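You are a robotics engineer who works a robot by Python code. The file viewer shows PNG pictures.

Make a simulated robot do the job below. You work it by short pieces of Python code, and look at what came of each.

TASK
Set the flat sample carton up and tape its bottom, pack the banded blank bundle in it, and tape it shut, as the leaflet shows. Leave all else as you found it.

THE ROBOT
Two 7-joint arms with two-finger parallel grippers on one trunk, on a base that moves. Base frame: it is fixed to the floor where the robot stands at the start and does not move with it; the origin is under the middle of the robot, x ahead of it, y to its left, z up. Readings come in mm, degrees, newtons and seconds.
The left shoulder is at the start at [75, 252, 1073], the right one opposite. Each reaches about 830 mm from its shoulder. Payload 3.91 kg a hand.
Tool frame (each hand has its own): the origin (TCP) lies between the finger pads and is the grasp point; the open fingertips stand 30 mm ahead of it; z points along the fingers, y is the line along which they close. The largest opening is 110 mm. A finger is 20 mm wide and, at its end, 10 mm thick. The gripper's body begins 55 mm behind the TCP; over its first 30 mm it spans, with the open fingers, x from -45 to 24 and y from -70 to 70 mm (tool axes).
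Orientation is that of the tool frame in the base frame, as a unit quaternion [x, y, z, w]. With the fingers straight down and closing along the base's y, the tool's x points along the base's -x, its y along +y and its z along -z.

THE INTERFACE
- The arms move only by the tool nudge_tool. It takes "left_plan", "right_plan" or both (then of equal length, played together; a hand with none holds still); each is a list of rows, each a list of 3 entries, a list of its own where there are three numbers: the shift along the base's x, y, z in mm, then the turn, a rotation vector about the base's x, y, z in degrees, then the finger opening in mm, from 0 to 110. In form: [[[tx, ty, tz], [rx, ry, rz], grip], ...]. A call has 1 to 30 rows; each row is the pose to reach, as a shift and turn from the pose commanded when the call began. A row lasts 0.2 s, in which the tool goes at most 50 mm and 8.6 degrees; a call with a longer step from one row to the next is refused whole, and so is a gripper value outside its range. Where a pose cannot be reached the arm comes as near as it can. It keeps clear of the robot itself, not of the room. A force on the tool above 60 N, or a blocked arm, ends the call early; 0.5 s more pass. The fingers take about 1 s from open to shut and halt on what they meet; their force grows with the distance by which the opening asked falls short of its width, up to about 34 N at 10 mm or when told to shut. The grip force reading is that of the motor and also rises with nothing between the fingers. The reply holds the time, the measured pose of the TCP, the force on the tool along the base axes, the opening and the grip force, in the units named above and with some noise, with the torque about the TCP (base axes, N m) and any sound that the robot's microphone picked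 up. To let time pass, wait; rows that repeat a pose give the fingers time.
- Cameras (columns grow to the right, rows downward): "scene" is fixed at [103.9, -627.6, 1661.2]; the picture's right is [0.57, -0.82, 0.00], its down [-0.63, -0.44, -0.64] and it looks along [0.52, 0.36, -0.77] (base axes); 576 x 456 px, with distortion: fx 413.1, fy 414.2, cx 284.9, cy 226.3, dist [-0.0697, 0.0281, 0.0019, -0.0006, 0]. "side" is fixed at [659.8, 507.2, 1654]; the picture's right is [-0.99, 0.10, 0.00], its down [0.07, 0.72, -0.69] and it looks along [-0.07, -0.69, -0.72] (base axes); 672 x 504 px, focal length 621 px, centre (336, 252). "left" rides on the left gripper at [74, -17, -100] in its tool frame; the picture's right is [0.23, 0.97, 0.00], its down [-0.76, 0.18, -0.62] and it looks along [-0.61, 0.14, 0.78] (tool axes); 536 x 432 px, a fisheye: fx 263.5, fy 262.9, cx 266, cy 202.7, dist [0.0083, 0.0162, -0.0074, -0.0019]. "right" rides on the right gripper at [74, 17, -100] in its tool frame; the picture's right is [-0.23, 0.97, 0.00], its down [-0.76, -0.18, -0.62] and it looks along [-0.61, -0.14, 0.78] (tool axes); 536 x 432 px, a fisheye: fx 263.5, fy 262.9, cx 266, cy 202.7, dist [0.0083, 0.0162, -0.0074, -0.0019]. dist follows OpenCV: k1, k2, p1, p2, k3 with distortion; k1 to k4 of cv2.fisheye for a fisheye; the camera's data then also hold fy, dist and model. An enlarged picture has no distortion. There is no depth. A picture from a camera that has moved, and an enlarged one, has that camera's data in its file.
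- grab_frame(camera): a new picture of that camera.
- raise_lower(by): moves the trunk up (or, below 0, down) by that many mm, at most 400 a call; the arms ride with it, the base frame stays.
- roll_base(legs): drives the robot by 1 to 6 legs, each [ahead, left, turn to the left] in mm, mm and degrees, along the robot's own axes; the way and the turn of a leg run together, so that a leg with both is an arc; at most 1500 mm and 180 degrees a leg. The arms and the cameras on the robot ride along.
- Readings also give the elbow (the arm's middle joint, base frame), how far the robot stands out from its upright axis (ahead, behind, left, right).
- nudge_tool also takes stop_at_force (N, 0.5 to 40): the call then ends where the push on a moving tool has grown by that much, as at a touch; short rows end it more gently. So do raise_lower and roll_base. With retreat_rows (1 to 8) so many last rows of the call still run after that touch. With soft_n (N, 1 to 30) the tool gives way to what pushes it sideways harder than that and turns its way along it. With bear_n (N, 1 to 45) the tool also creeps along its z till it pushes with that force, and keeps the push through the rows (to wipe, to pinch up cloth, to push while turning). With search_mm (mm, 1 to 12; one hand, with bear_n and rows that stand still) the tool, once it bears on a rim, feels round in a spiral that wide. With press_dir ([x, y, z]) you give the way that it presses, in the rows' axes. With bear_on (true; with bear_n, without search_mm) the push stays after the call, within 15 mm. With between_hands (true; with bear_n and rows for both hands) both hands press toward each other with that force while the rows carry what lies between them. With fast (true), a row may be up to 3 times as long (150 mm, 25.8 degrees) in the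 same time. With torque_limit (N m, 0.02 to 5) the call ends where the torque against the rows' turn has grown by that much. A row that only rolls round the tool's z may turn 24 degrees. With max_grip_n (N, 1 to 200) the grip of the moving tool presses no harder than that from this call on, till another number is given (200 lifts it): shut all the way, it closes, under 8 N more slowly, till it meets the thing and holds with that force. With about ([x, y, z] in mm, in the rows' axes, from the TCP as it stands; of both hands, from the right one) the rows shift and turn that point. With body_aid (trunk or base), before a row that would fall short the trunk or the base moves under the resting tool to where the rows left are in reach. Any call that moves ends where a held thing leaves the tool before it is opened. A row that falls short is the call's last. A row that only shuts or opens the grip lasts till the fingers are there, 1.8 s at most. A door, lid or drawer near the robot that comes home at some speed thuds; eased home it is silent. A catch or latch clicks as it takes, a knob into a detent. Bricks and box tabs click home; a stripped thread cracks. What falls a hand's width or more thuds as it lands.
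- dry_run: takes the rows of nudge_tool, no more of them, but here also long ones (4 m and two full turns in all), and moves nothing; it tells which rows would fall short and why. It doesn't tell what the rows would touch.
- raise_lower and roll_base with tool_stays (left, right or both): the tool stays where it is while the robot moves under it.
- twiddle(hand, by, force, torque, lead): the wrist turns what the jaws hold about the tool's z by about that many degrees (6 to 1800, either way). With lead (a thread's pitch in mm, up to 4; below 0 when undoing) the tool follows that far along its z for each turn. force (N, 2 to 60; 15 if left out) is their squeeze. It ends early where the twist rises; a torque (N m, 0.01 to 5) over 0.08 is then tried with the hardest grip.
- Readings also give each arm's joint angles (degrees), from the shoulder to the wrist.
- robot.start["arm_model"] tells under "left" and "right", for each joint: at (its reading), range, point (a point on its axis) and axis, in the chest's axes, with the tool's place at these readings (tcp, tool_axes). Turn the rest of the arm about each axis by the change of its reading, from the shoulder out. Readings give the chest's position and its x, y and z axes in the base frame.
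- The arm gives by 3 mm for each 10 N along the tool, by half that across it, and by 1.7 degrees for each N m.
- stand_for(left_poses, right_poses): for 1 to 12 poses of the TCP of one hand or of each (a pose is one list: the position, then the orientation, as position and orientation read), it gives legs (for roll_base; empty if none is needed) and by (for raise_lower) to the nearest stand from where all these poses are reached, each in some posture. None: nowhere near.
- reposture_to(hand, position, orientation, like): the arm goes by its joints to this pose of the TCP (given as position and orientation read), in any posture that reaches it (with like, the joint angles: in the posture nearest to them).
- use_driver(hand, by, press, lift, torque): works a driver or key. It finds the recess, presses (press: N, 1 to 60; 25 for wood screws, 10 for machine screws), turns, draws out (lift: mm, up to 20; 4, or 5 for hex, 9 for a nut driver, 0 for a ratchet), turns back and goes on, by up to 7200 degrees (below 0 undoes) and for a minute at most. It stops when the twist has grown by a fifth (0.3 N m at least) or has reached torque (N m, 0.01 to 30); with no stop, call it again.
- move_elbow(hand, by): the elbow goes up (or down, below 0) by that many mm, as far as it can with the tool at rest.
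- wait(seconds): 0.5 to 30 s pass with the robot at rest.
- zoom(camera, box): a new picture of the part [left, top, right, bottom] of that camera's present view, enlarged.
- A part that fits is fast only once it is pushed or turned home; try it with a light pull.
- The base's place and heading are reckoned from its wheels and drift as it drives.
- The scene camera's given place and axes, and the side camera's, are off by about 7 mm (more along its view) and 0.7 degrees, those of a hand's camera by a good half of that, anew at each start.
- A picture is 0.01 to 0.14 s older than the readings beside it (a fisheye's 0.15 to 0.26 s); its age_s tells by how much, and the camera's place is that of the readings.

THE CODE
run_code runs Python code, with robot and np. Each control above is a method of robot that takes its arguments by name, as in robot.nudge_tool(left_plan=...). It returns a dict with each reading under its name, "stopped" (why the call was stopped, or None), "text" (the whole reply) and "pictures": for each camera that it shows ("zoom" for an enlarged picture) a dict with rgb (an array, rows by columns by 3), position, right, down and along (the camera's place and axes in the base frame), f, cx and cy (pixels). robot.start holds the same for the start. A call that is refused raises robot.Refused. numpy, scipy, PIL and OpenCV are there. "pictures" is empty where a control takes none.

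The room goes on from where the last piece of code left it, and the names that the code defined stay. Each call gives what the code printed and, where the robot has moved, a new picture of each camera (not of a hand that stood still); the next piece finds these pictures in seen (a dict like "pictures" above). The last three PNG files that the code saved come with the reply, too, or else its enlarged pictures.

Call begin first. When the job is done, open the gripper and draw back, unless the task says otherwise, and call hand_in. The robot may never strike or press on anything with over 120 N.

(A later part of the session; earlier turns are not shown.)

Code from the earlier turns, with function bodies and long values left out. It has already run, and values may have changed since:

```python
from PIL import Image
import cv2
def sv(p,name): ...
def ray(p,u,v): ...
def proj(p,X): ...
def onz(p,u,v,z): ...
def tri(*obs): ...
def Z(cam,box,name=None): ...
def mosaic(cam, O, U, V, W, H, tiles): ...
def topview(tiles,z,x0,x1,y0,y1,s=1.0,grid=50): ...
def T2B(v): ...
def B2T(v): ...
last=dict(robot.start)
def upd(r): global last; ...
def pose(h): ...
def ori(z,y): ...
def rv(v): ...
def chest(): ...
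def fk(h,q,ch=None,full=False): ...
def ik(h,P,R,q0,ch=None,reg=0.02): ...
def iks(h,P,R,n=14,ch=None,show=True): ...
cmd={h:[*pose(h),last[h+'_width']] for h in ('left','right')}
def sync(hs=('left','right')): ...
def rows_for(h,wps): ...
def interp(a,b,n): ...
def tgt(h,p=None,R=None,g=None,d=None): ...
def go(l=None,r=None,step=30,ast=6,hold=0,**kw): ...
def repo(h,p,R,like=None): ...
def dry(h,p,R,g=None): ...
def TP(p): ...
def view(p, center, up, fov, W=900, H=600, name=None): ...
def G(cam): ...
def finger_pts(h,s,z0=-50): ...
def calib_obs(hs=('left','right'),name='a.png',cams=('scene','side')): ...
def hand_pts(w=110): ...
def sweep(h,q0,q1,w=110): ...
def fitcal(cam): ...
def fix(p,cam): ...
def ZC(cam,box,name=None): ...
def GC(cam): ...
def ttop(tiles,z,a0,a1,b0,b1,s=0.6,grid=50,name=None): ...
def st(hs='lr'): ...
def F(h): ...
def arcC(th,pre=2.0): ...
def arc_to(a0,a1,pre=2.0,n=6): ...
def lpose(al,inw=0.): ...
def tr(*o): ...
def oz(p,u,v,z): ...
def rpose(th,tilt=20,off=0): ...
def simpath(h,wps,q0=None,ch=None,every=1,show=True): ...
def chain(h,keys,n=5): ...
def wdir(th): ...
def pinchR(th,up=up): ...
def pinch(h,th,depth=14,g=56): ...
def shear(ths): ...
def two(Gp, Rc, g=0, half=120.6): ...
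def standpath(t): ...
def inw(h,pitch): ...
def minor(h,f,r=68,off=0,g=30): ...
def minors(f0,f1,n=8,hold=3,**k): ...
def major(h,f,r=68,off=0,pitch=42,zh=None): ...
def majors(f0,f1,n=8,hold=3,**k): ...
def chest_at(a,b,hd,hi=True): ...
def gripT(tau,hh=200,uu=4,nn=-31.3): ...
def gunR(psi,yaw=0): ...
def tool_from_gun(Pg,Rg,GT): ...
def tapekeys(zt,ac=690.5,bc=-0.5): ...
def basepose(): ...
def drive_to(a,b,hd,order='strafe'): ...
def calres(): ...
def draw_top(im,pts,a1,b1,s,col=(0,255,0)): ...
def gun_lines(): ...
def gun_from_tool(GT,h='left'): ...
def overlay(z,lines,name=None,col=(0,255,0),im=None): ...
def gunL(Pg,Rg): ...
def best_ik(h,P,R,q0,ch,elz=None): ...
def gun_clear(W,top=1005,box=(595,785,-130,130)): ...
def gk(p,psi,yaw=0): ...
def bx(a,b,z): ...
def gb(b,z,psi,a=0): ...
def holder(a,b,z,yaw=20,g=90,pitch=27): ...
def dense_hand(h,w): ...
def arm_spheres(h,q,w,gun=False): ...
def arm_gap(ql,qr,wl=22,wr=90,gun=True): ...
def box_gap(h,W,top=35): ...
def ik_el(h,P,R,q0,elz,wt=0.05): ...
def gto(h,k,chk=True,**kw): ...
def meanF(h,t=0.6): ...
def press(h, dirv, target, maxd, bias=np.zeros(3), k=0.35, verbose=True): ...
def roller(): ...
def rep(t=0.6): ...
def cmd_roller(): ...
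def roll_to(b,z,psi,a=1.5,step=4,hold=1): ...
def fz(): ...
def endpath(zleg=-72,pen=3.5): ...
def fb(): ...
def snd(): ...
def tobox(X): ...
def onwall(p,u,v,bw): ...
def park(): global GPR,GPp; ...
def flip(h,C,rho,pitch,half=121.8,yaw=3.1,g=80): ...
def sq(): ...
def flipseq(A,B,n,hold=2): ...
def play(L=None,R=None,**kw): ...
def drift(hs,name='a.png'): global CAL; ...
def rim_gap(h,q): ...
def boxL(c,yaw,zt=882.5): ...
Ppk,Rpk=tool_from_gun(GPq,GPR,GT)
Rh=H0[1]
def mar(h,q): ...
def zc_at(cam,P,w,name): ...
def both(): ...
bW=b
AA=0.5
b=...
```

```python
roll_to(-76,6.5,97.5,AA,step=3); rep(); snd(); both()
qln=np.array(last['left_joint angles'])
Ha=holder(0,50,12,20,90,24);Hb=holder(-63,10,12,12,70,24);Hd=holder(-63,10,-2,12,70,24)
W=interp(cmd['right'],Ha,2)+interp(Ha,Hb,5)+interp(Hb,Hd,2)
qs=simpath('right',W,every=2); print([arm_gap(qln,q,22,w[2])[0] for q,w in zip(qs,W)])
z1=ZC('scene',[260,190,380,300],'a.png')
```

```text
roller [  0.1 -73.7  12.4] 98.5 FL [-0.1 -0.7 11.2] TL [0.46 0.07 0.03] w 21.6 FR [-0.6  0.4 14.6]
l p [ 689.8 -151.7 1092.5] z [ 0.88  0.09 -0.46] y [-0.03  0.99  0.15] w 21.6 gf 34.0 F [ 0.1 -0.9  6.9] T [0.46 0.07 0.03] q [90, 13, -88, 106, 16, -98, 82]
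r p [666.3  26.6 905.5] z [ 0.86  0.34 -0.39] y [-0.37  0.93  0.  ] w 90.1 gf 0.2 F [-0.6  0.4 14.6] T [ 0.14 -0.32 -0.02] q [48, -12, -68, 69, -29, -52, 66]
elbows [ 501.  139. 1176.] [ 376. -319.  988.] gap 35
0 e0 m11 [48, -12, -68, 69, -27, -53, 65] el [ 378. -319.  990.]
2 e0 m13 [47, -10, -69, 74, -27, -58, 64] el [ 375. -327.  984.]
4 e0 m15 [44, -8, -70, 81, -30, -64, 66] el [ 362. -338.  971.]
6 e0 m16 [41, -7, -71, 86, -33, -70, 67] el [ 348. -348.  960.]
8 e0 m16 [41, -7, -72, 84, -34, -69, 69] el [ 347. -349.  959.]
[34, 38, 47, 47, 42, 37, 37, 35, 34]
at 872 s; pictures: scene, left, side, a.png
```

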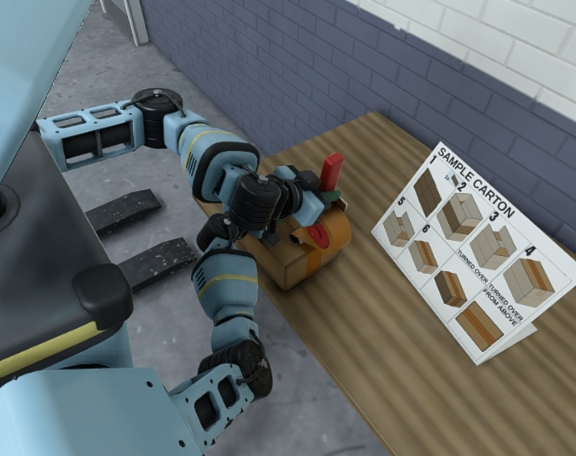

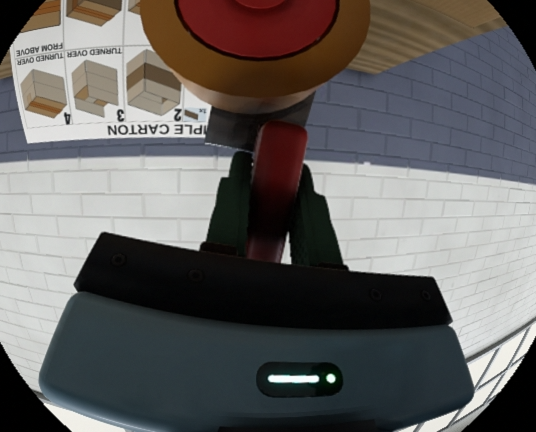

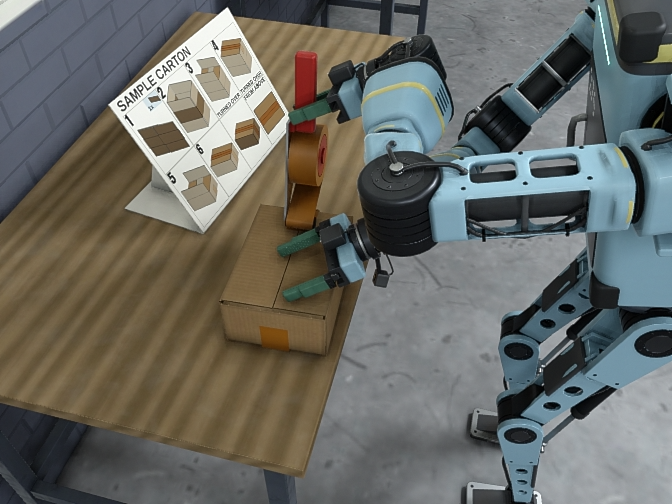

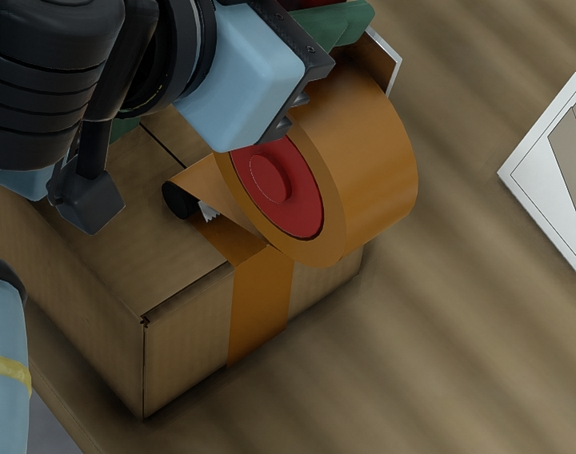

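```python
ok=go(r=dict(p=Ha[0],R=Ha[1],g=90),step=4,hold=1); rep()
ok=ok and go(r=dict(p=Hb[0],R=Hb[1],g=70),step=12,hold=2)
ok=ok and go(r=dict(p=Hd[0],R=Hd[1],g=70),step=3,hold=2)
press('right',[0,0,-1],15,10,k=0.4)
rep(); both()
z2=ZC('side',[190,140,420,370],'b.png')
```

```text
roller [ -1.1 -73.6  12.4] 98.7 FL [ 0.3 -1.2 10.9] TL [0.48 0.12 0.04] w 21.6 FR [0.1 0.  0. ]
  press right 0 f 0.4 [604.7 -13.5 907.6]
  press right 3.0 f 4.6 [604.1 -13.5 904.8]
  press right 6.0 f 10.6 [604.6 -13.2 904.6]
  press right 7.8 f 12.1 [604.7 -10.7 905.1]
  press right 8.9 f 14.5 [605.  -10.9 905. ]
roller [  0.6 -73.7  11.5] 98.8 FL [-0.7 -1.  11.7] TL [ 0.52 -0.   -0.02] w 21.6 FR [ 0.9 -0.3 15.4]
l p [ 690.  -152.4 1091.3] z [ 0.88  0.1  -0.46] y [-0.03  0.99  0.15] w 21.6 gf 34.2 F [-0.5 -1.2  7.4] T [ 0.52 -0.   -0.02] q [90, 13, -88, 106, 16, -98, 82]
r p [605.  -10.9 905. ] z [ 0.9   0.22 -0.39] y [-0.23  0.97  0.  ] w 69.8 gf 0.1 F [ 0.9 -0.3 15.4] T [ 0.01 -0.31 -0.02] q [39, -7, -71, 84, -37, -67, 68]
elbows [ 499.  137. 1174.] [ 339. -345.  956.] gap 36
at 884 s; pictures: scene, right, side, b.png
```

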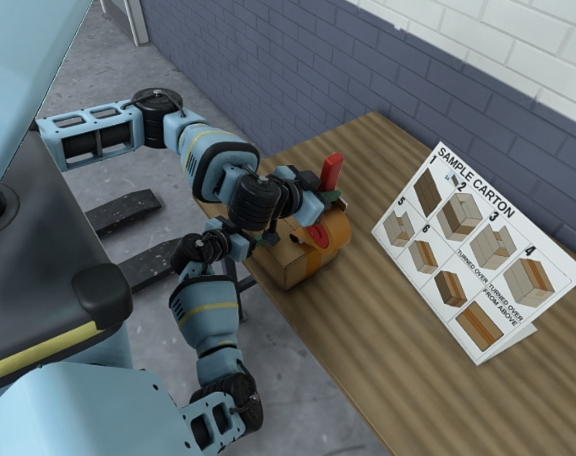

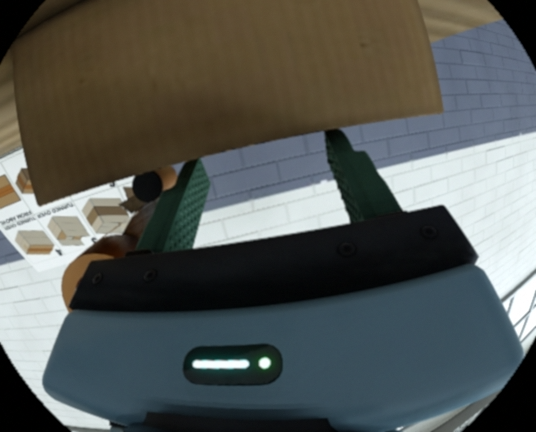

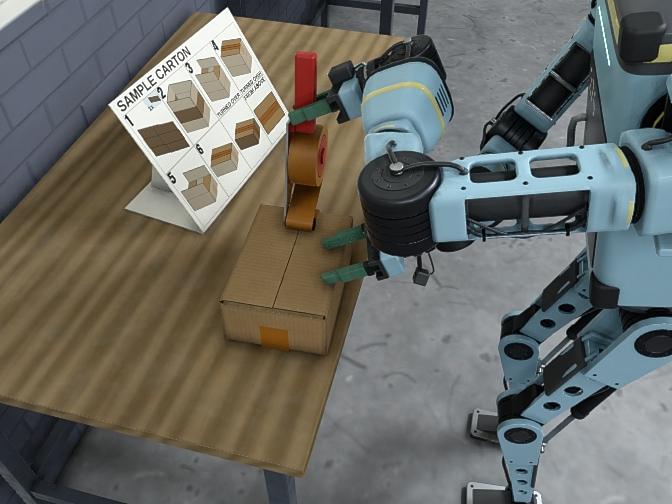

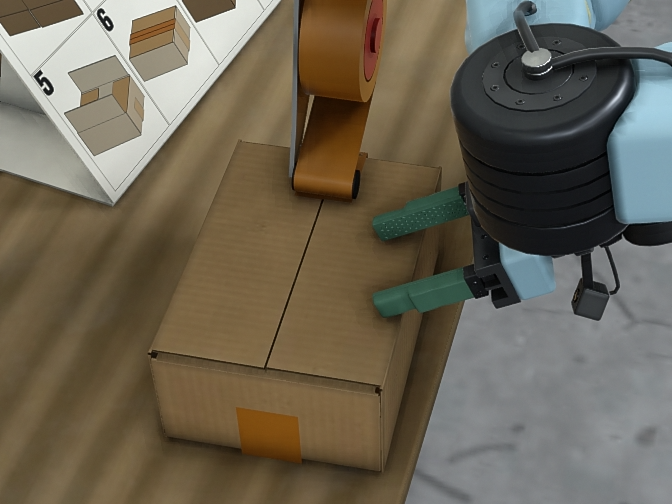

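```python
zc=7.2
for b in (-50,-22,6,34,62,90):
    psi=np.interp(b,[-76,90],[97.5,68])
    ok=roll_to(b,zc,psi,AA,step=4); print(b,round(zc,1),end=' '); rep(); snd()
    g=arm_gap(np.array(last['left_joint angles']),np.array(last['right_joint angles']),22,70)[0]; print('   gap',g,B2T(last['left_elbow']).round(),last['left_joint angles'])
    zc+=float(np.clip((fz()-9)*0.35,-1.5,1.5))
    if not ok or abs(fb())>8 or fz()>16 or g<12: break
z2=ZC('side',[190,140,420,370],'b.png');z1=ZC('scene',[210,150,370,300],'a.png')
```

```text
-50 7.2 roller [ -0.4 -46.5  11.6] 93.8 FL [-0.  -0.4  8.1] TL [0.28 0.   0.02] w 21.6 FR [ 1.4 -0.3 14.6]
   gap 20 [ 489.  190. 1170.] [88.5, 22.1, -86.0, 112.7, 15.7, -93.9, 83.4]
-22 6.9 roller [ -0.3 -21.   12.6] 88.5 FL [-0.2 -0.8 12.2] TL [0.17 0.06 0.  ] w 21.6 FR [ 0.2  0.4 14.8]
   gap 20 [ 466.  236. 1169.] [87.0, 31.2, -83.4, 118.6, 16.1, -89.0, 85.6]
6 8.0 roller [-0.8  5.  12.5] 83.2 FL [-1.1 -1.5 10. ] TL [0.02 0.12 0.01] w 21.6 FR [ 0.4  0.7 14.2]
   gap 26 [ 437.  285. 1169.] [85.1, 40.5, -81.1, 122.8, 16.9, -81.9, 87.7]
34 8.4 roller [ 0.2 32.2 13.1] 78.0 FL [-0.5 -1.3  9. ] TL [-0.14  0.11 -0.02] w 21.6 FR [-0.  -0.2 14.5]
   gap 37 [ 400.  328. 1172.] [83.3, 50.2, -78.9, 125.5, 18.3, -72.7, 89.5]
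62 8.4 roller [ 1.2 61.7 13.8] 73.1 FL [-0.7 -0.5  7.9] TL [-0.09  0.13 -0.03] w 21.6 FR [-0.7  0.6 14.1]
   gap 38 [ 360.  366. 1177.] [81.7, 59.3, -77.4, 126.3, 20.0, -62.6, 91.6]
90 8.0 roller [ 1.4 87.5 12.8] 67.7 FL [ 0.6 -0.8  8.7] TL [-0.44 -0.02  0.  ] w 21.6 FR [ 0.5 -0.2 13.8]
   gap 43 [ 318.  391. 1187.] [78.4, 67.7, -75.1, 125.4, 21.5, -50.6, 93.3]
at 900 s; pictures: scene, left, side, b.png, a.png
```

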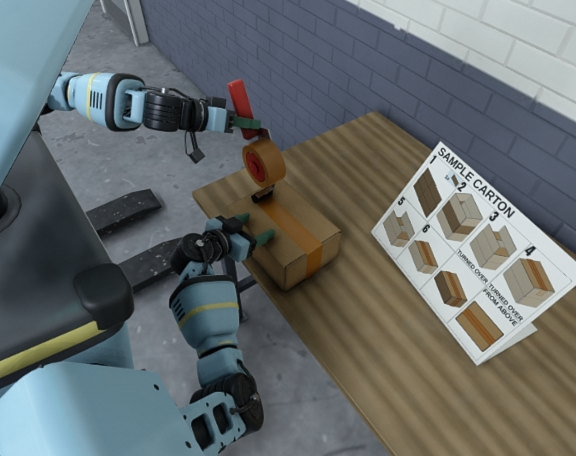

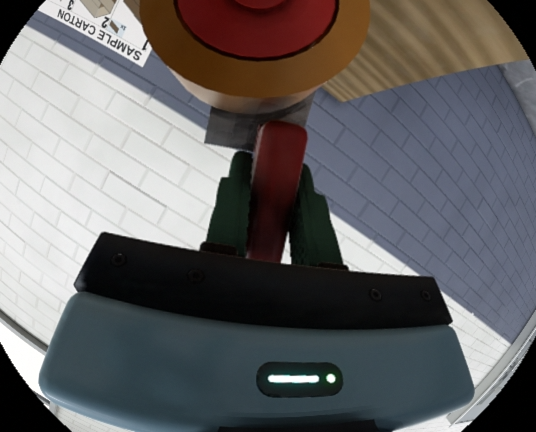

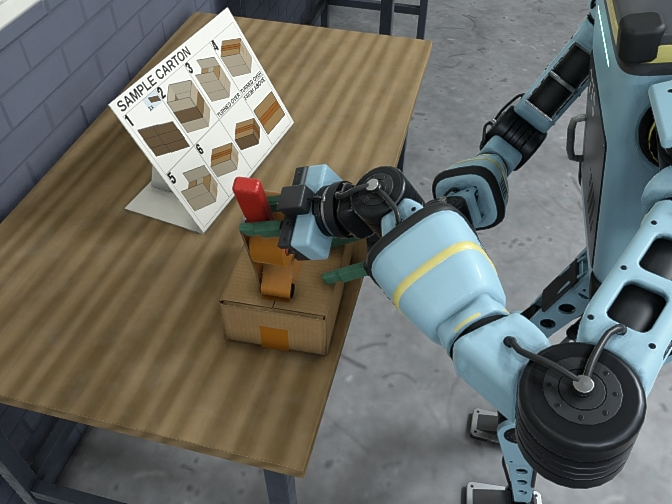

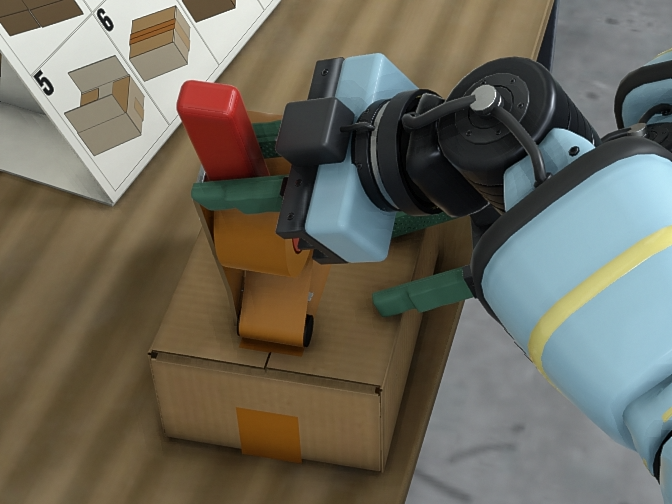

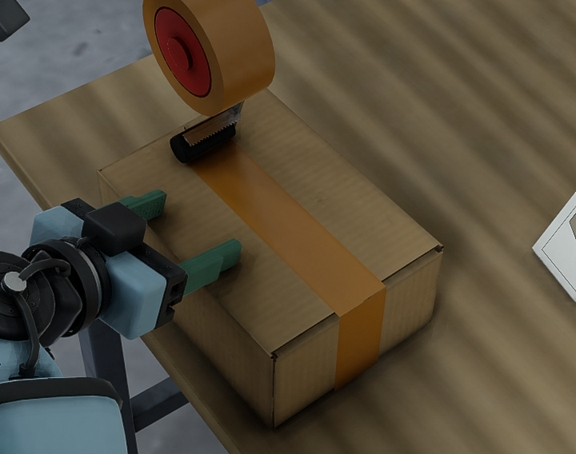

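```python
for b,z,psi in ((104,8.3,59),(116,8.5,50),(123,7.5,45),(130,4,39),(135,-3,34),(138,-12,31),(137,-19,31)):
    ok=roll_to(b,z,psi,AA,step=3); print(b,z,end=' '); rep(); snd()
    if not ok or abs(fb())>9 or fz()>15: break
both()
z2=ZC('side',[190,200,400,380],'b.png');z1=ZC('scene',[190,130,350,280],'a.png')
```

```text
104 8.3 roller [ -0.8 101.1  13.9] 58.5 FL [ 0.3 -0.4  7.7] TL [-0.42  0.02  0.01] w 21.6 FR [ 0.2 -0.3 13.8]
116 8.5 roller [  0.3 113.7  13. ] 49.4 FL [-0.8  0.1  7.9] TL [-0.64  0.05 -0.05] w 21.6 FR [-0.1  0.2 15.9]
123 7.5 roller [ -0.9 128.6   7.2] 46.1 FL [-0.5  5.6  6.4] TL [0.19 0.02 0.01] w 21.6 FR [ 0.3  0.2 14.8]
130 4 roller [  0.  134.2   3.1] 40.2 FL [-0.6  2.1  2.2] TL [0.51 0.04 0.02] w 21.6 FR [-0.2 -0.1 14.6]
135 -3 roller [ -0.8 135.9  -3.5] 34.5 FL [-0.8  1.5  0.3] TL [0.44 0.01 0.03] w 21.6 FR [-0.   0.6 14.8]
138 -12 roller [  1.5 137.4 -10.5] 31.3 FL [ 0.   0.5 -0.3] TL [0.36 0.05 0.01] w 21.6 FR [ 0.5  0.2 15.3]
137 -19 roller [  2.4 137.2 -17.1] 31.2 FL [ 0.5  0.7 -0.1] TL [ 0.33  0.04 -0.01] w 21.6 FR [-0.3  0.4 15.5]
l p [681.  277.5 998.9] z [ 0.89 -0.38 -0.24] y [-0.01  0.52 -0.85] w 21.6 gf 34.0 F [ 0.7  0.5 -4.4] T [ 0.33  0.04 -0.01] q [24, 74, -32, 98, 2, 7, 129]
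r p [605.5 -11.2 905.6] z [ 0.9   0.22 -0.39] y [-0.24  0.97  0.  ] w 69.8 gf 0.0 F [-0.3  0.4 15.5] T [ 0.07 -0.33  0.02] q [39, -7, -71, 85, -37, -67, 68]
elbows [ 223.  404. 1141.] [ 338. -346.  953.] gap 83
at 913 s; pictures: scene, left, side, b.png, a.png
```

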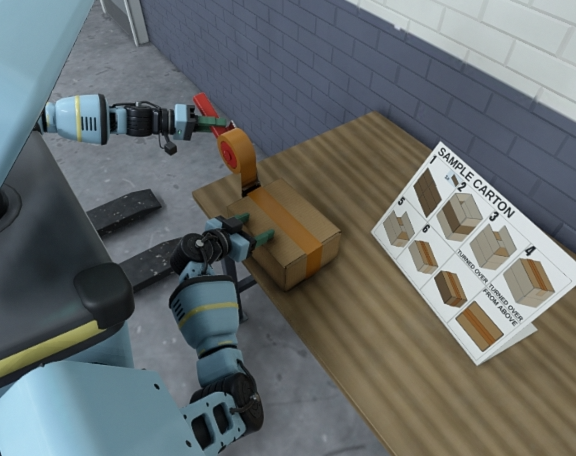

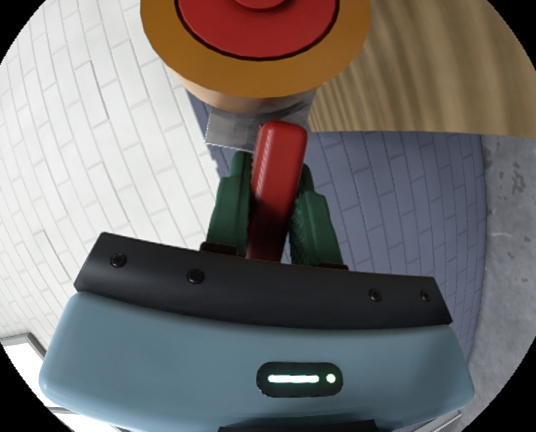

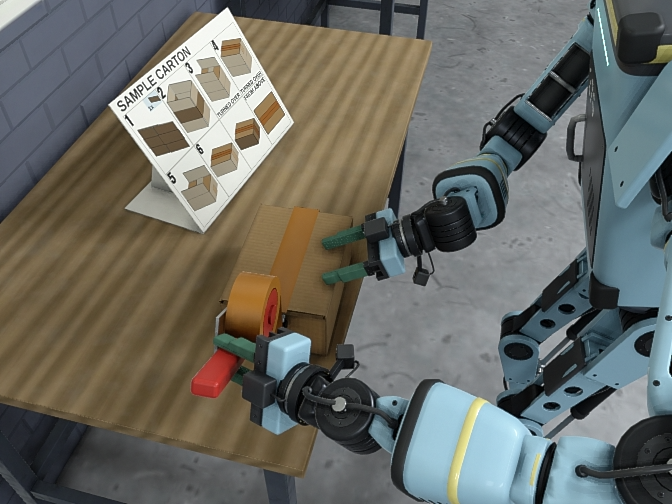

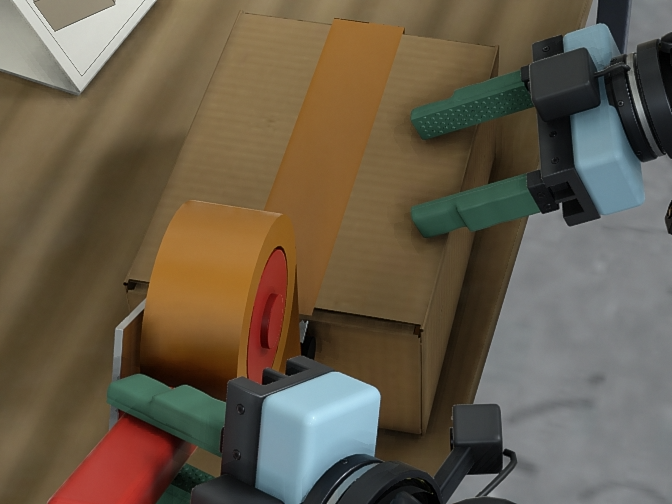

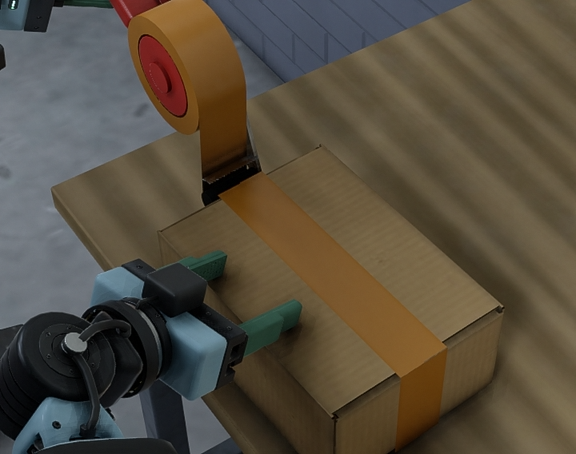

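```python
AA=0.0
for b in (133,131,129,127.5,126,124.5,123):
    roll_to(b,-19,31,AA,step=2); print(b,end=' '); rep(); snd()
    if fb()>4.3: break
bE=b
for z in (-28,-38,-47,-55):
    ok=roll_to(bE,z,31,AA,step=3); print(z,end=' '); rep(); snd()
    if not ok or fb()>9 or abs(fz())>7: break
    if fb()<3.3: bE-=0.8
both()
z2=ZC('side',[190,200,400,380],'b.png');z1=ZC('scene',[190,130,350,280],'a.png')
```

```text
133 roller [  1.1 136.7 -19.7] 31.9 FL [0.1 5.1 2.7] TL [0.64 0.03 0.07] w 21.6 FR [ 0.9  0.2 16. ]
-28 roller [  1.  137.  -28.5] 31.9 FL [0.4 3.7 0.2] TL [0.59 0.06 0.04] w 21.6 FR [-0.6 -0.2 15.5]
-38 roller [  0.8 136.5 -38.6] 32.1 FL [-0.9  3.4  1.6] TL [0.75 0.04 0.08] w 21.6 FR [-1.1  0.1 14.8]
-47 roller [  0.9 136.9 -47.9] 32.1 FL [-0.5  4.1  1.1] TL [0.64 0.03 0.03] w 21.6 FR [ 0.3 -0.1 15.1]
-55 roller [  1.7 138.3 -56.2] 32.3 FL [-0.4  4.8  1.6] TL [0.68 0.01 0.09] w 21.6 FR [-0.1  0.2 14.7]
l p [679.3 276.2 962.6] z [ 0.9  -0.37 -0.25] y [-0.01  0.53 -0.85] w 21.6 gf 34.1 F [-0.2  4.6 -2.7] T [0.68 0.01 0.09] q [22, 69, -31, 94, 1, 8, 125]
r p [603.9 -12.2 904.1] z [ 0.9   0.22 -0.39] y [-0.24  0.97  0.  ] w 69.8 gf 0.0 F [-0.1  0.2 14.7] T [ 0.11 -0.38 -0.02] q [39, -7, -71, 85, -37, -67, 68]
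elbows [ 224.  394. 1115.] [ 338. -346.  953.] gap 95
at 921 s; pictures: scene, left, side, b.png, a.png
```

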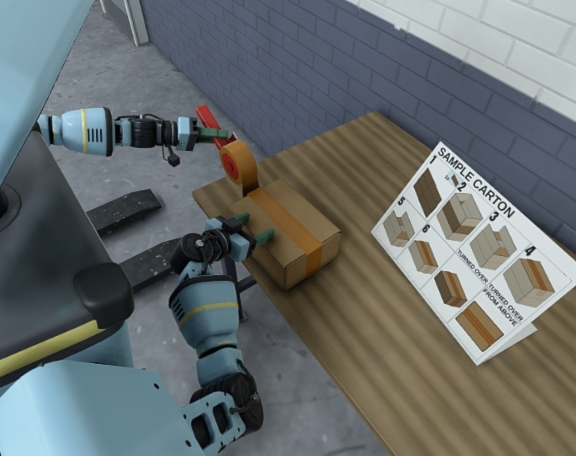

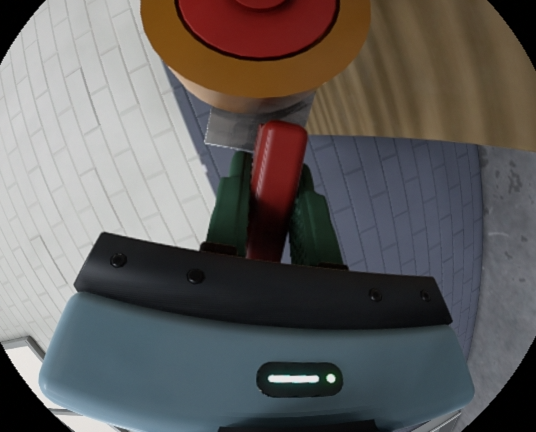

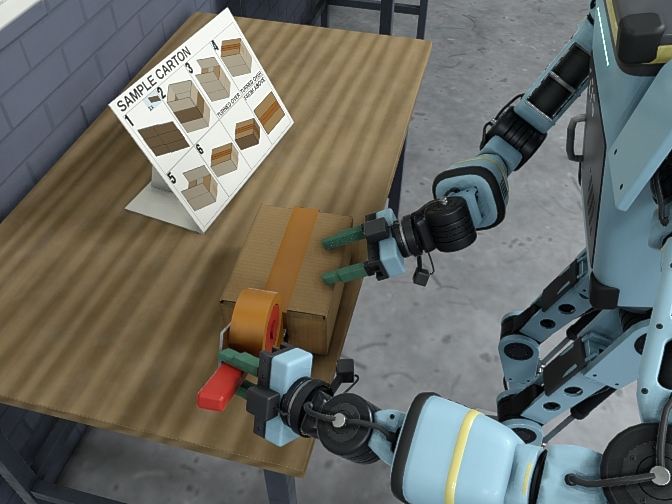

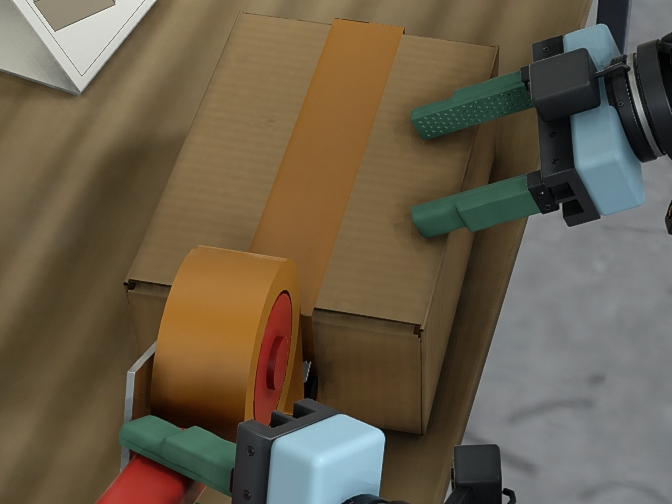

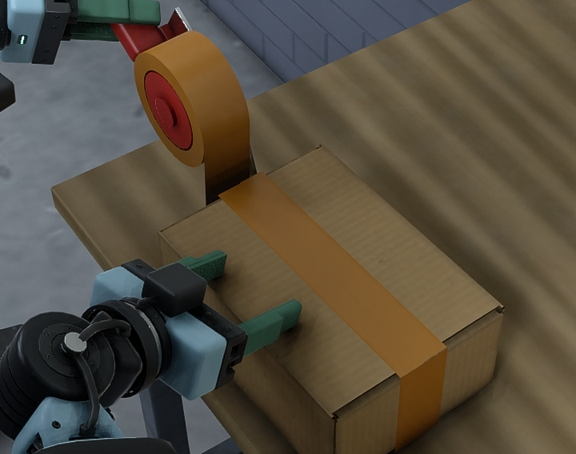

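```python
z0=ZC('side',[250,290,330,370],'c.png')
cut=False
for b,psi in ((134,36),(134.5,41),(134.5,45),(134.5,47),(134.5,48.5),(134.5,50),(134,51),(133.5,52),(133,53)):
    ok=roll_to(b,-55.5,psi,AA,step=2); t=last['text']; snd(); print(b,psi,end=' '); rep(); snd()
    if 'snap' in t or 'snap' in last['text']: cut=True; break
    if not ok or fb()>11 or abs(fz())>8: break
print('cut',cut); both()
z2=ZC('side',[190,200,400,380],'b.png');z1=ZC('scene',[190,130,350,280],'a.png')
```

```text
134 36 roller [  2.2 137.4 -58.3] 37.1 FL [0.9 4.6 0.8] TL [ 0.86 -0.05  0.05] w 21.6 FR [ 0.1 -1.2 15.5]
134.5 41 roller [  1.2 137.1 -55.4] 41.8 FL [ 0.5  2.5 -0.5] TL [ 0.76 -0.06  0.15] w 21.6 FR [-0.2  0.  16.3]
134.5 45 roller [  0.6 137.5 -55.5] 45.9 FL [0.6 2.4 0.3] TL [ 0.88 -0.03  0.  ] w 21.6 FR [-0.   0.4 14.5]
134.5 47 roller [ -0.3 136.7 -55.4] 48.1 FL [-0.3  2.9  0.9] TL [0.81 0.06 0.04] w 21.6 FR [ 0.2 -0.2 14.4]
  >> ['heard: snap']
134.5 48.5 roller [ -2.1 136.6 -55.4] 49.3 FL [-1.3  3.5  0.3] TL [0.71 0.01 0.09] w 21.6 FR [ 0.1  0.6 15.6]
cut True
l p [ 678.   228.3 1002.8] z [ 0.89 -0.28 -0.35] y [-0.02  0.76 -0.65] w 21.6 gf 33.6 F [-1.1  3.3 -4. ] T [0.71 0.01 0.09] q [44, 76, -54, 109, 4, -13, 116]
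r p [604.  -12.2 904.1] z [ 0.89  0.22 -0.39] y [-0.24  0.97  0.  ] w 69.8 gf 0.0 F [ 0.1  0.6 15.6] T [ 0.08 -0.32 -0.01] q [39, -7, -71, 85, -37, -67, 68]
elbows [ 246.  404. 1165.] [ 338. -346.  953.] gap 70
at 928 s; pictures: scene, left, side, c.png, b.png, a.png
```

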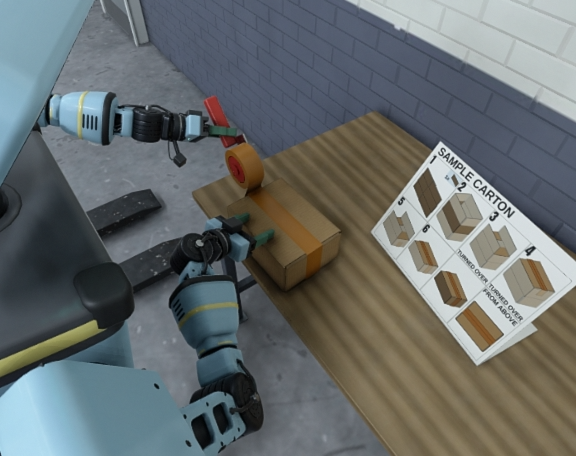

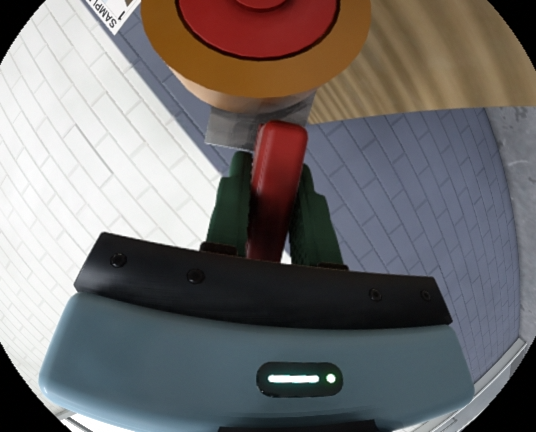

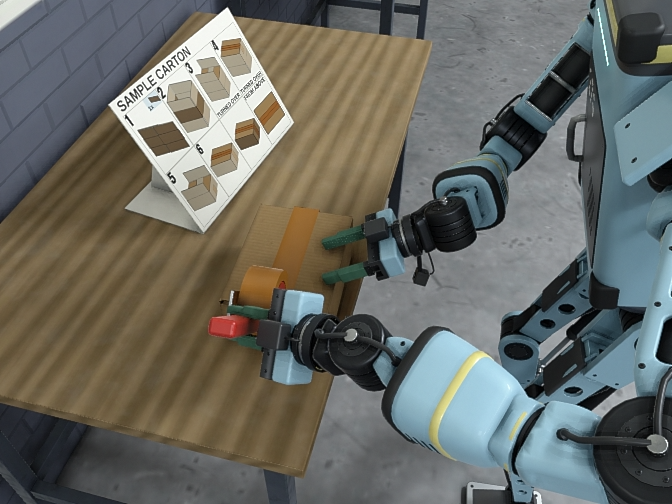

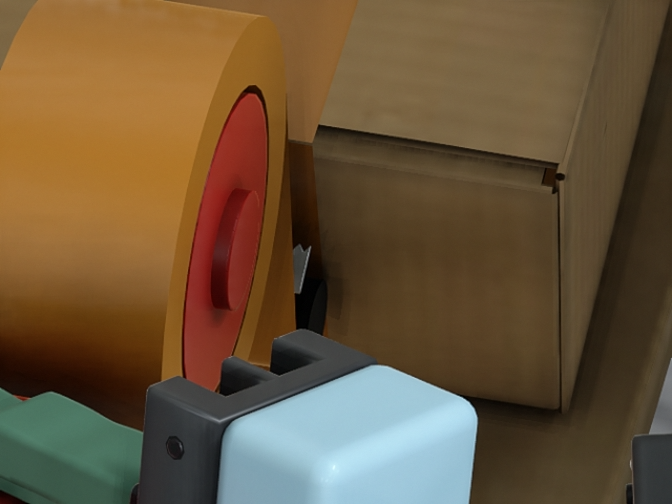

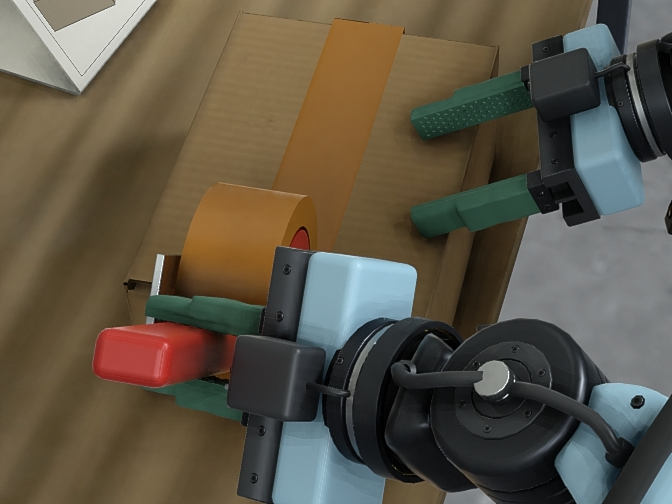

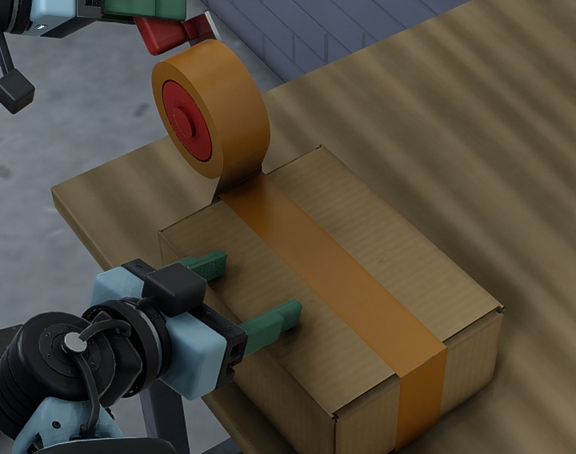

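```python
for b in (141,150,170):
    ok=roll_to(b,-55.5,48.5,AA,step=4); snd(); print(b,end=' '); rep()
    if not ok or abs(fb())>5: break
if ok and abs(fb())<3:
    roll_to(240,-45,40,AA,step=10); rep()
both()
z2=ZC('side',[190,230,400,400],'b.png');z1=ZC('scene',[190,130,350,280],'a.png')
```

```text
141 roller [  0.2 140.9 -54.7] 48.7 FL [-0.8 -0.6 -0.7] TL [ 0.27  0.04 -0.02] w 21.6 FR [ 0.4 -0.1 14.6]
150 roller [  0.3 150.3 -53.8] 48.6 FL [ 0.4 -0.   0.2] TL [ 0.31  0.02 -0.02] w 21.6 FR [-1.  -0.2 16. ]
170 roller [  0.1 170.3 -53.8] 48.6 FL [-0.1  0.1  0.2] TL [ 0.3   0.04 -0.02] w 21.6 FR [-0.5  0.2 14.5]
roller [  1.4 238.9 -44.3] 40.2 FL [-1.1  0.1  0.2] TL [ 0.27  0.04 -0.01] w 21.6 FR [-0.4  0.5 15.1]
l p [679.  356.7 994.7] z [ 0.89 -0.34 -0.3 ] y [-0.02  0.65 -0.76] w 21.6 gf 34.1 F [-0.9 -0.1 -4.1] T [ 0.27  0.04 -0.01] q [33, 79, -44, 87, 3, 16, 125]
r p [604.  -12.4 904.1] z [ 0.9   0.22 -0.39] y [-0.24  0.97  0.  ] w 69.8 gf 0.0 F [-0.4  0.5 15.1] T [ 0.09 -0.35  0.01] q [39, -7, -71, 85, -37, -67, 68]
elbows [ 226.  412. 1174.] [ 340. -344.  957.] gap 170
at 936 s; pictures: scene, left, side, b.png, a.png
```

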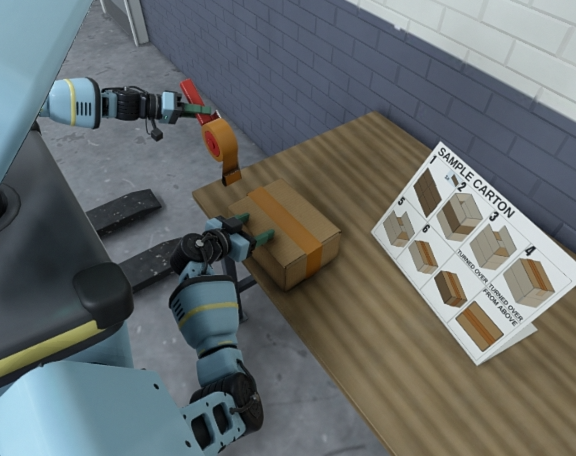

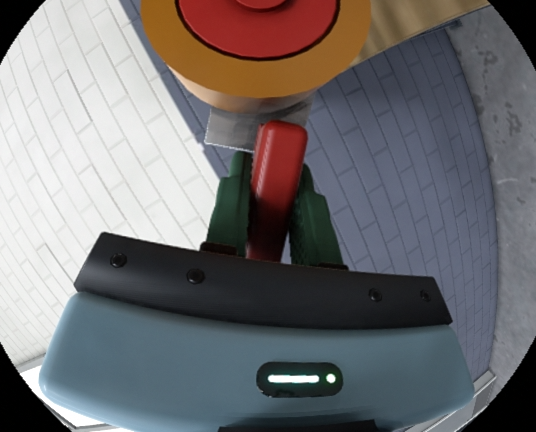

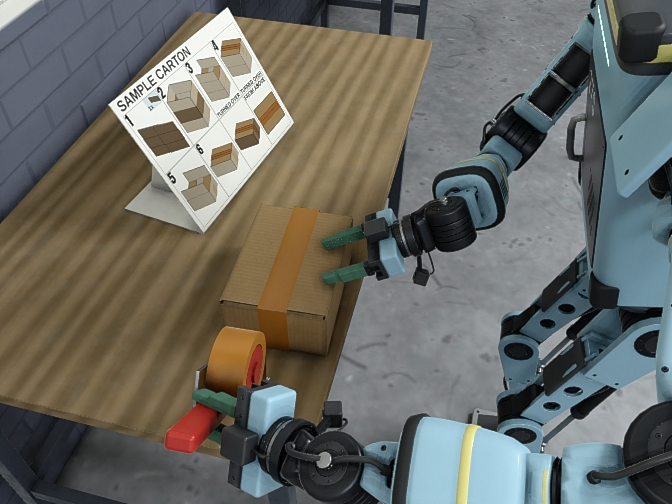

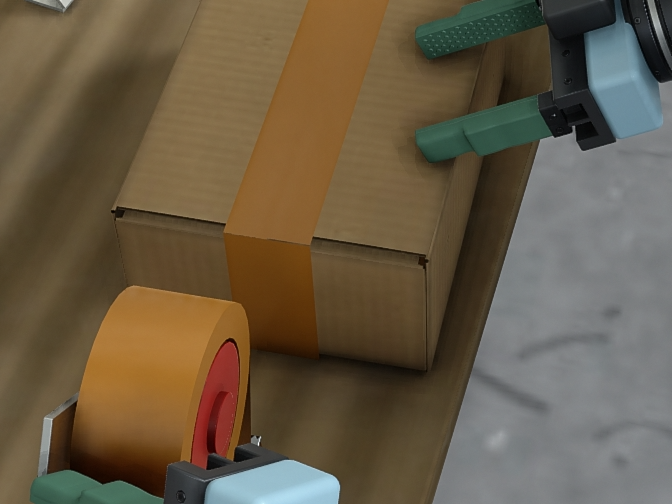

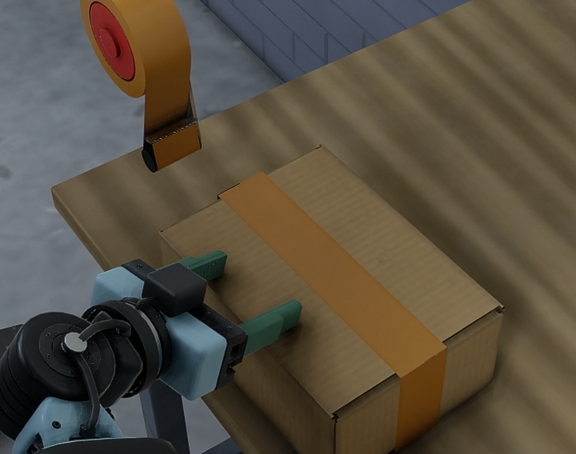

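```python
k=holder(-63,10,15,12,70,24); go(r=dict(p=k[0]),step=4,hold=1)
go(r=dict(p=[530,-60,945]),step=15,hold=2); st('r')
z2=ZC('side',[235,295,315,355],'b.png');z1=ZC('scene',[285,230,350,290],'a.png')
def enh(z,name):
    im=np.asarray(z['rgb']).astype(float);g=cv2.GaussianBlur(im,(0,0),1.2);lo,hi=np.percentile(g,2,axis=(0,1)),np.percentile(g,98,axis=(0,1))
    Image.fromarray(np.clip((g-lo)/(hi-lo)*255,0,255).astype(np.uint8)).save(name)
enh(z2,'c.png')
```

```text
r p [528.8 -59.6 947.9] z [ 0.89  0.21 -0.41] y [-0.23  0.97 -0.  ] w 69.8 gf 0.1 F [-1.2  0.4 -0.2] T [-0.01 -0.01 -0.04] q [32, 1, -73, 109, -38, -81, 60]
at 940 s; pictures: scene, right, side, b.png, a.png, c.png
```

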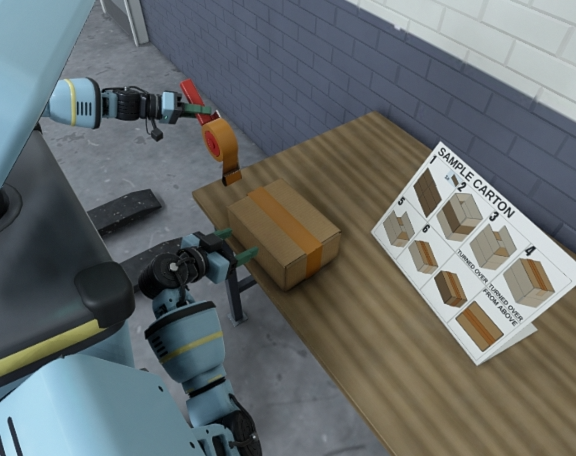

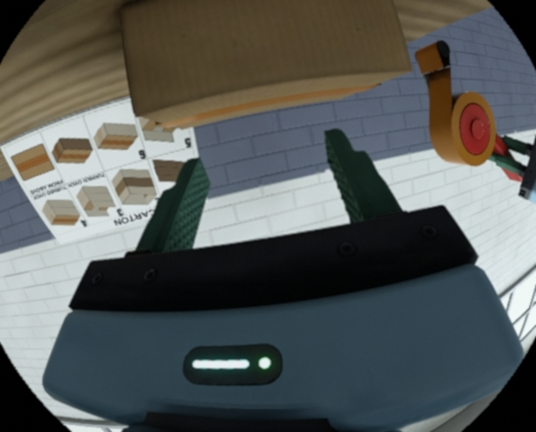

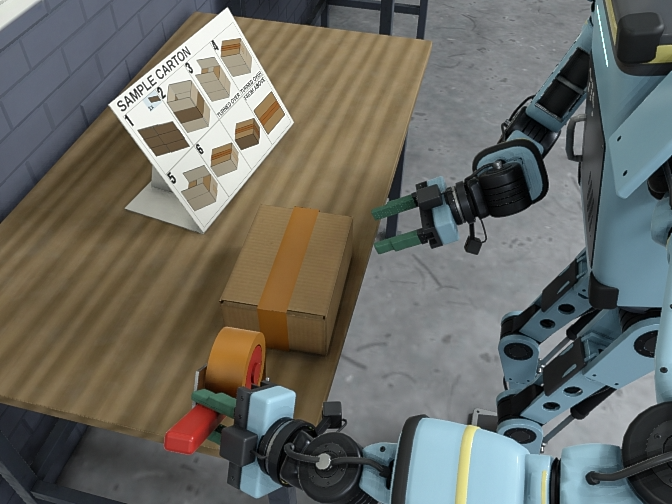

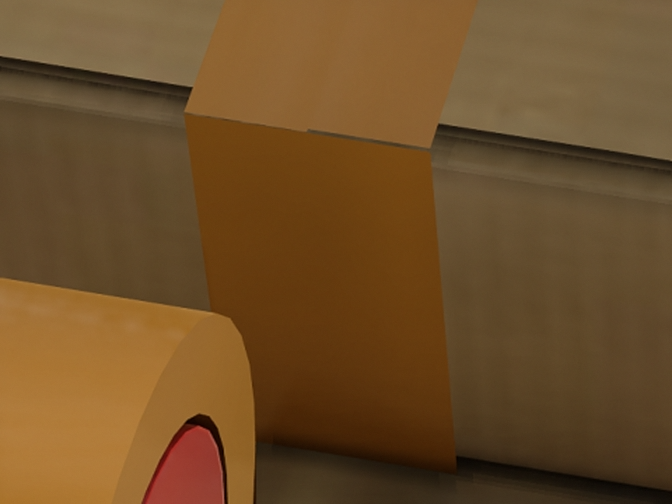

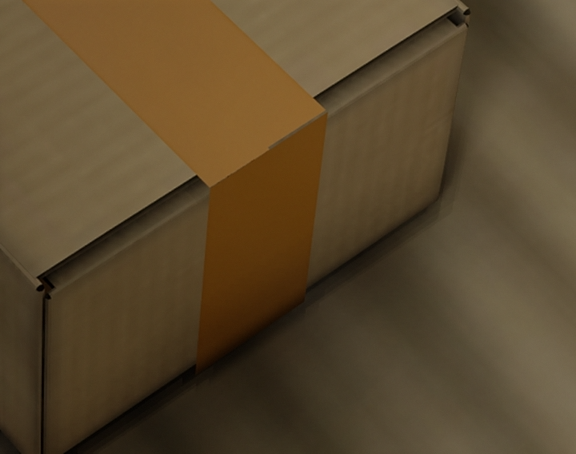

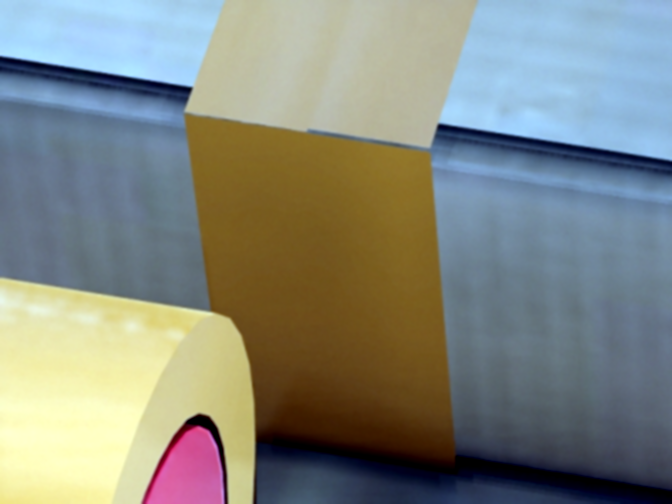

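```python
ok=gto('right',(np.array([540,-260,960.]),Rh,60),step=25,hold=1); both()
def gT(P,psi): return (np.array(P,float),gk([0,0,0],psi)[1],0)
keys=[gT([720,330,1100],55),gT([750,230,1180],100),gT([740,220,1130],160),(np.array([680,270,1000.]),Rpk,0)]
W=[];c=cmd['left']
for k in keys: W+=interp(c,k,6);c=k
qs=simpath('left',W,every=2); print(gun_clear(W,top=890))
```

```text
l p [678.9 357.6 993.7] z [ 0.89 -0.34 -0.3 ] y [-0.02  0.64 -0.77] w 21.6 gf 34.1 F [ 0.4 -1.  -4.9] T [0.27 0.04 0.  ] q [33, 79, -43, 87, 3, 16, 125]
r p [ 536.8 -260.9  962.2] z [ 0.85  0.33 -0.41] y [-0.36  0.93 -0.  ] w 60.1 gf 0.1 F [-0.1  0.5  0. ] T [ 0.01 -0.03 -0.02] q [31, 41, -63, 137, -19, -65, 60]
elbows [ 226.  412. 1174.] [ 284. -615.  992.] gap 434
0 e0 m41 [40, 81, -48, 89, -3, 14, 131] el [ 227.  414. 1182.]
2 e0 m18 [61, 82, -66, 92, -27, 11, 154] el [ 235.  416. 1203.]
4 e1 m0 [107, 82, -110, 93, -44, 9, 172] el [ 249.  415. 1236.]
6 e11 m0 [141, 74, -147, 95, -43, 4, 172] el [ 272.  406. 1286.]
7 e27 m0 [141, 72, -147, 95, -48, 4, 172] el [ 282.  402. 1296.]
8 e42 m0 [142, 69, -147, 94, -52, 6, 172] el [ 292.  396. 1307.]
9 e56 m0 [144, 66, -147, 93, -56, 8, 172] el [ 302.  389. 1320.]
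10 e69 m0 [145, 63, -147, 92, -60, 11, 172] el [ 312.  380. 1334.]
11 e81 m0 [147, 60, -147, 91, -64, 14, 172] el [ 322.  369. 1351.]
12 e92 m0 [147, 59, -147, 92, -73, 17, 172] el [ 324.  367. 1354.]
13 e103 m0 [148, 58, -147, 93, -82, 20, 172] el [ 324.  366. 1357.]
14 e21 m0 [50, 41, -15, 111, -164, 77, 172] el [ 355.  301. 1053.]
15 e32 m0 [52, 47, -24, 112, -164, 75, 172] el [ 347.  327. 1078.]
16 e43 m0 [58, 53, -35, 112, -164, 74, 172] el [ 344.  347. 1108.]
17 e55 m0 [67, 58, -49, 112, -164, 74, 172] el [ 346.  360. 1142.]
18 e27 m0 [84, 66, -78, 114, -164, 65, 172] el [ 330.  383. 1197.]
19 e2 m0 [63, 68, -57, 115, -164, 57, 147] el [ 300.  389. 1158.]
20 e0 m14 [67, 71, -61, 113, -150, 52, 122] el [ 290.  397. 1175.]
22 e0 m38 [74, 70, -68, 106, -125, 60, 71] el [ 302.  394. 1186.]
23 e0 m42 [77, 67, -71, 102, -122, 69, 51] el [ 319.  387. 1184.]
82.16395115054817
at 942 s; pictures: scene, right, side
```

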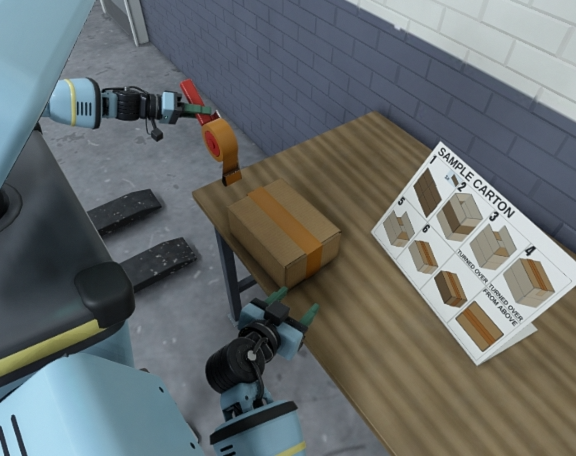

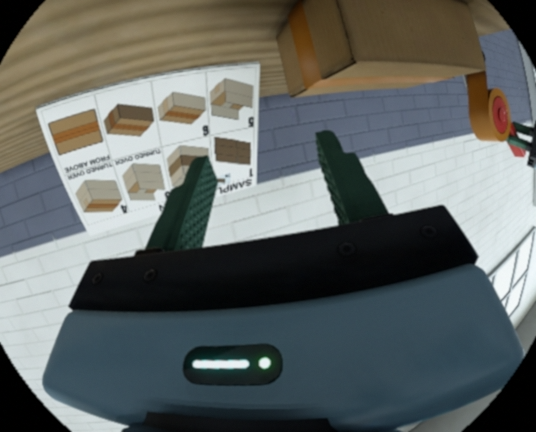

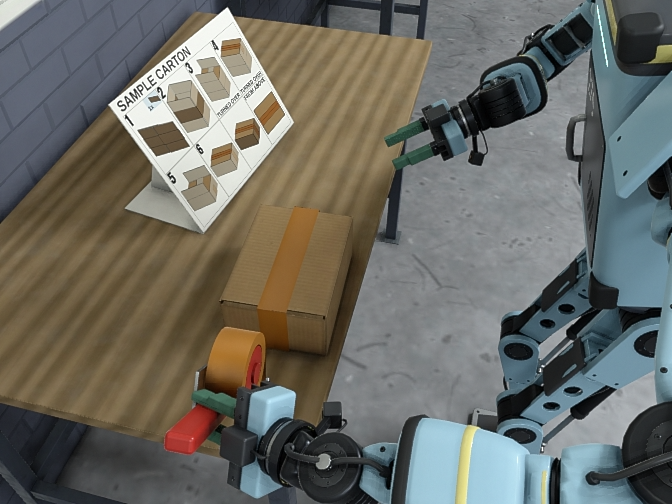

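```python
keys=[gb(170,-45,48.5),gb(165,45,62),gb(140,90,85),gk([700,130,1000],105),gT([715,200,1120],160),(np.array([680,270,1000.]),Rpk,0)]
W=[];c=cmd['left']
for k in keys: W+=interp(c,k,6);c=k
qs=simpath('left',W,every=2); print(gun_clear(W,top=886,box=(603,782,-139,108)))
```

```text
0 e0 m48 [33, 80, -43, 91, 3, 12, 124] el [ 223.  413. 1173.]
2 e0 m47 [36, 80, -46, 97, 1, 5, 124] el [ 225.  414. 1177.]
4 e0 m41 [45, 80, -55, 103, 1, -3, 123] el [ 232.  414. 1182.]
6 e0 m35 [58, 81, -67, 109, 13, -10, 110] el [ 238.  415. 1196.]
8 e0 m30 [68, 82, -71, 114, 28, -19, 95] el [ 239.  416. 1208.]
10 e0 m26 [74, 82, -70, 118, 37, -28, 85] el [ 245.  415. 1214.]
12 e0 m22 [79, 79, -69, 122, 38, -39, 80] el [ 263.  411. 1213.]
14 e0 m19 [83, 73, -69, 125, 37, -53, 77] el [ 296.  400. 1209.]
16 e0 m17 [87, 66, -70, 127, 35, -66, 74] el [ 335.  382. 1209.]
18 e0 m17 [91, 59, -71, 127, 34, -75, 71] el [ 368.  362. 1212.]
20 e0 m18 [93, 54, -74, 126, 32, -81, 67] el [ 393.  343. 1216.]
22 e0 m20 [96, 49, -76, 124, 30, -86, 64] el [ 416.  323. 1221.]
24 e0 m21 [98, 49, -82, 123, 26, -89, 56] el [ 417.  321. 1226.]
26 e0 m22 [98, 53, -89, 122, 17, -88, 44] el [ 399.  339. 1226.]
28 e0 m24 [98, 57, -97, 120, 6, -86, 34] el [ 380.  354. 1222.]
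30 e0 m24 [101, 65, -106, 120, 2, -70, 12] el [ 339.  381. 1229.]
32 e0 m28 [112, 72, -116, 116, 25, -46, -37] el [ 302.  399. 1249.]
34 e0 m21 [121, 68, -126, 107, 59, -46, -96] el [ 317.  391. 1271.]
35 e0 m19 [122, 64, -128, 102, 68, -52, -119] el [ 338.  380. 1279.]
28.880908241370747
at 942 s; pictures: none, as the robot has not moved
```

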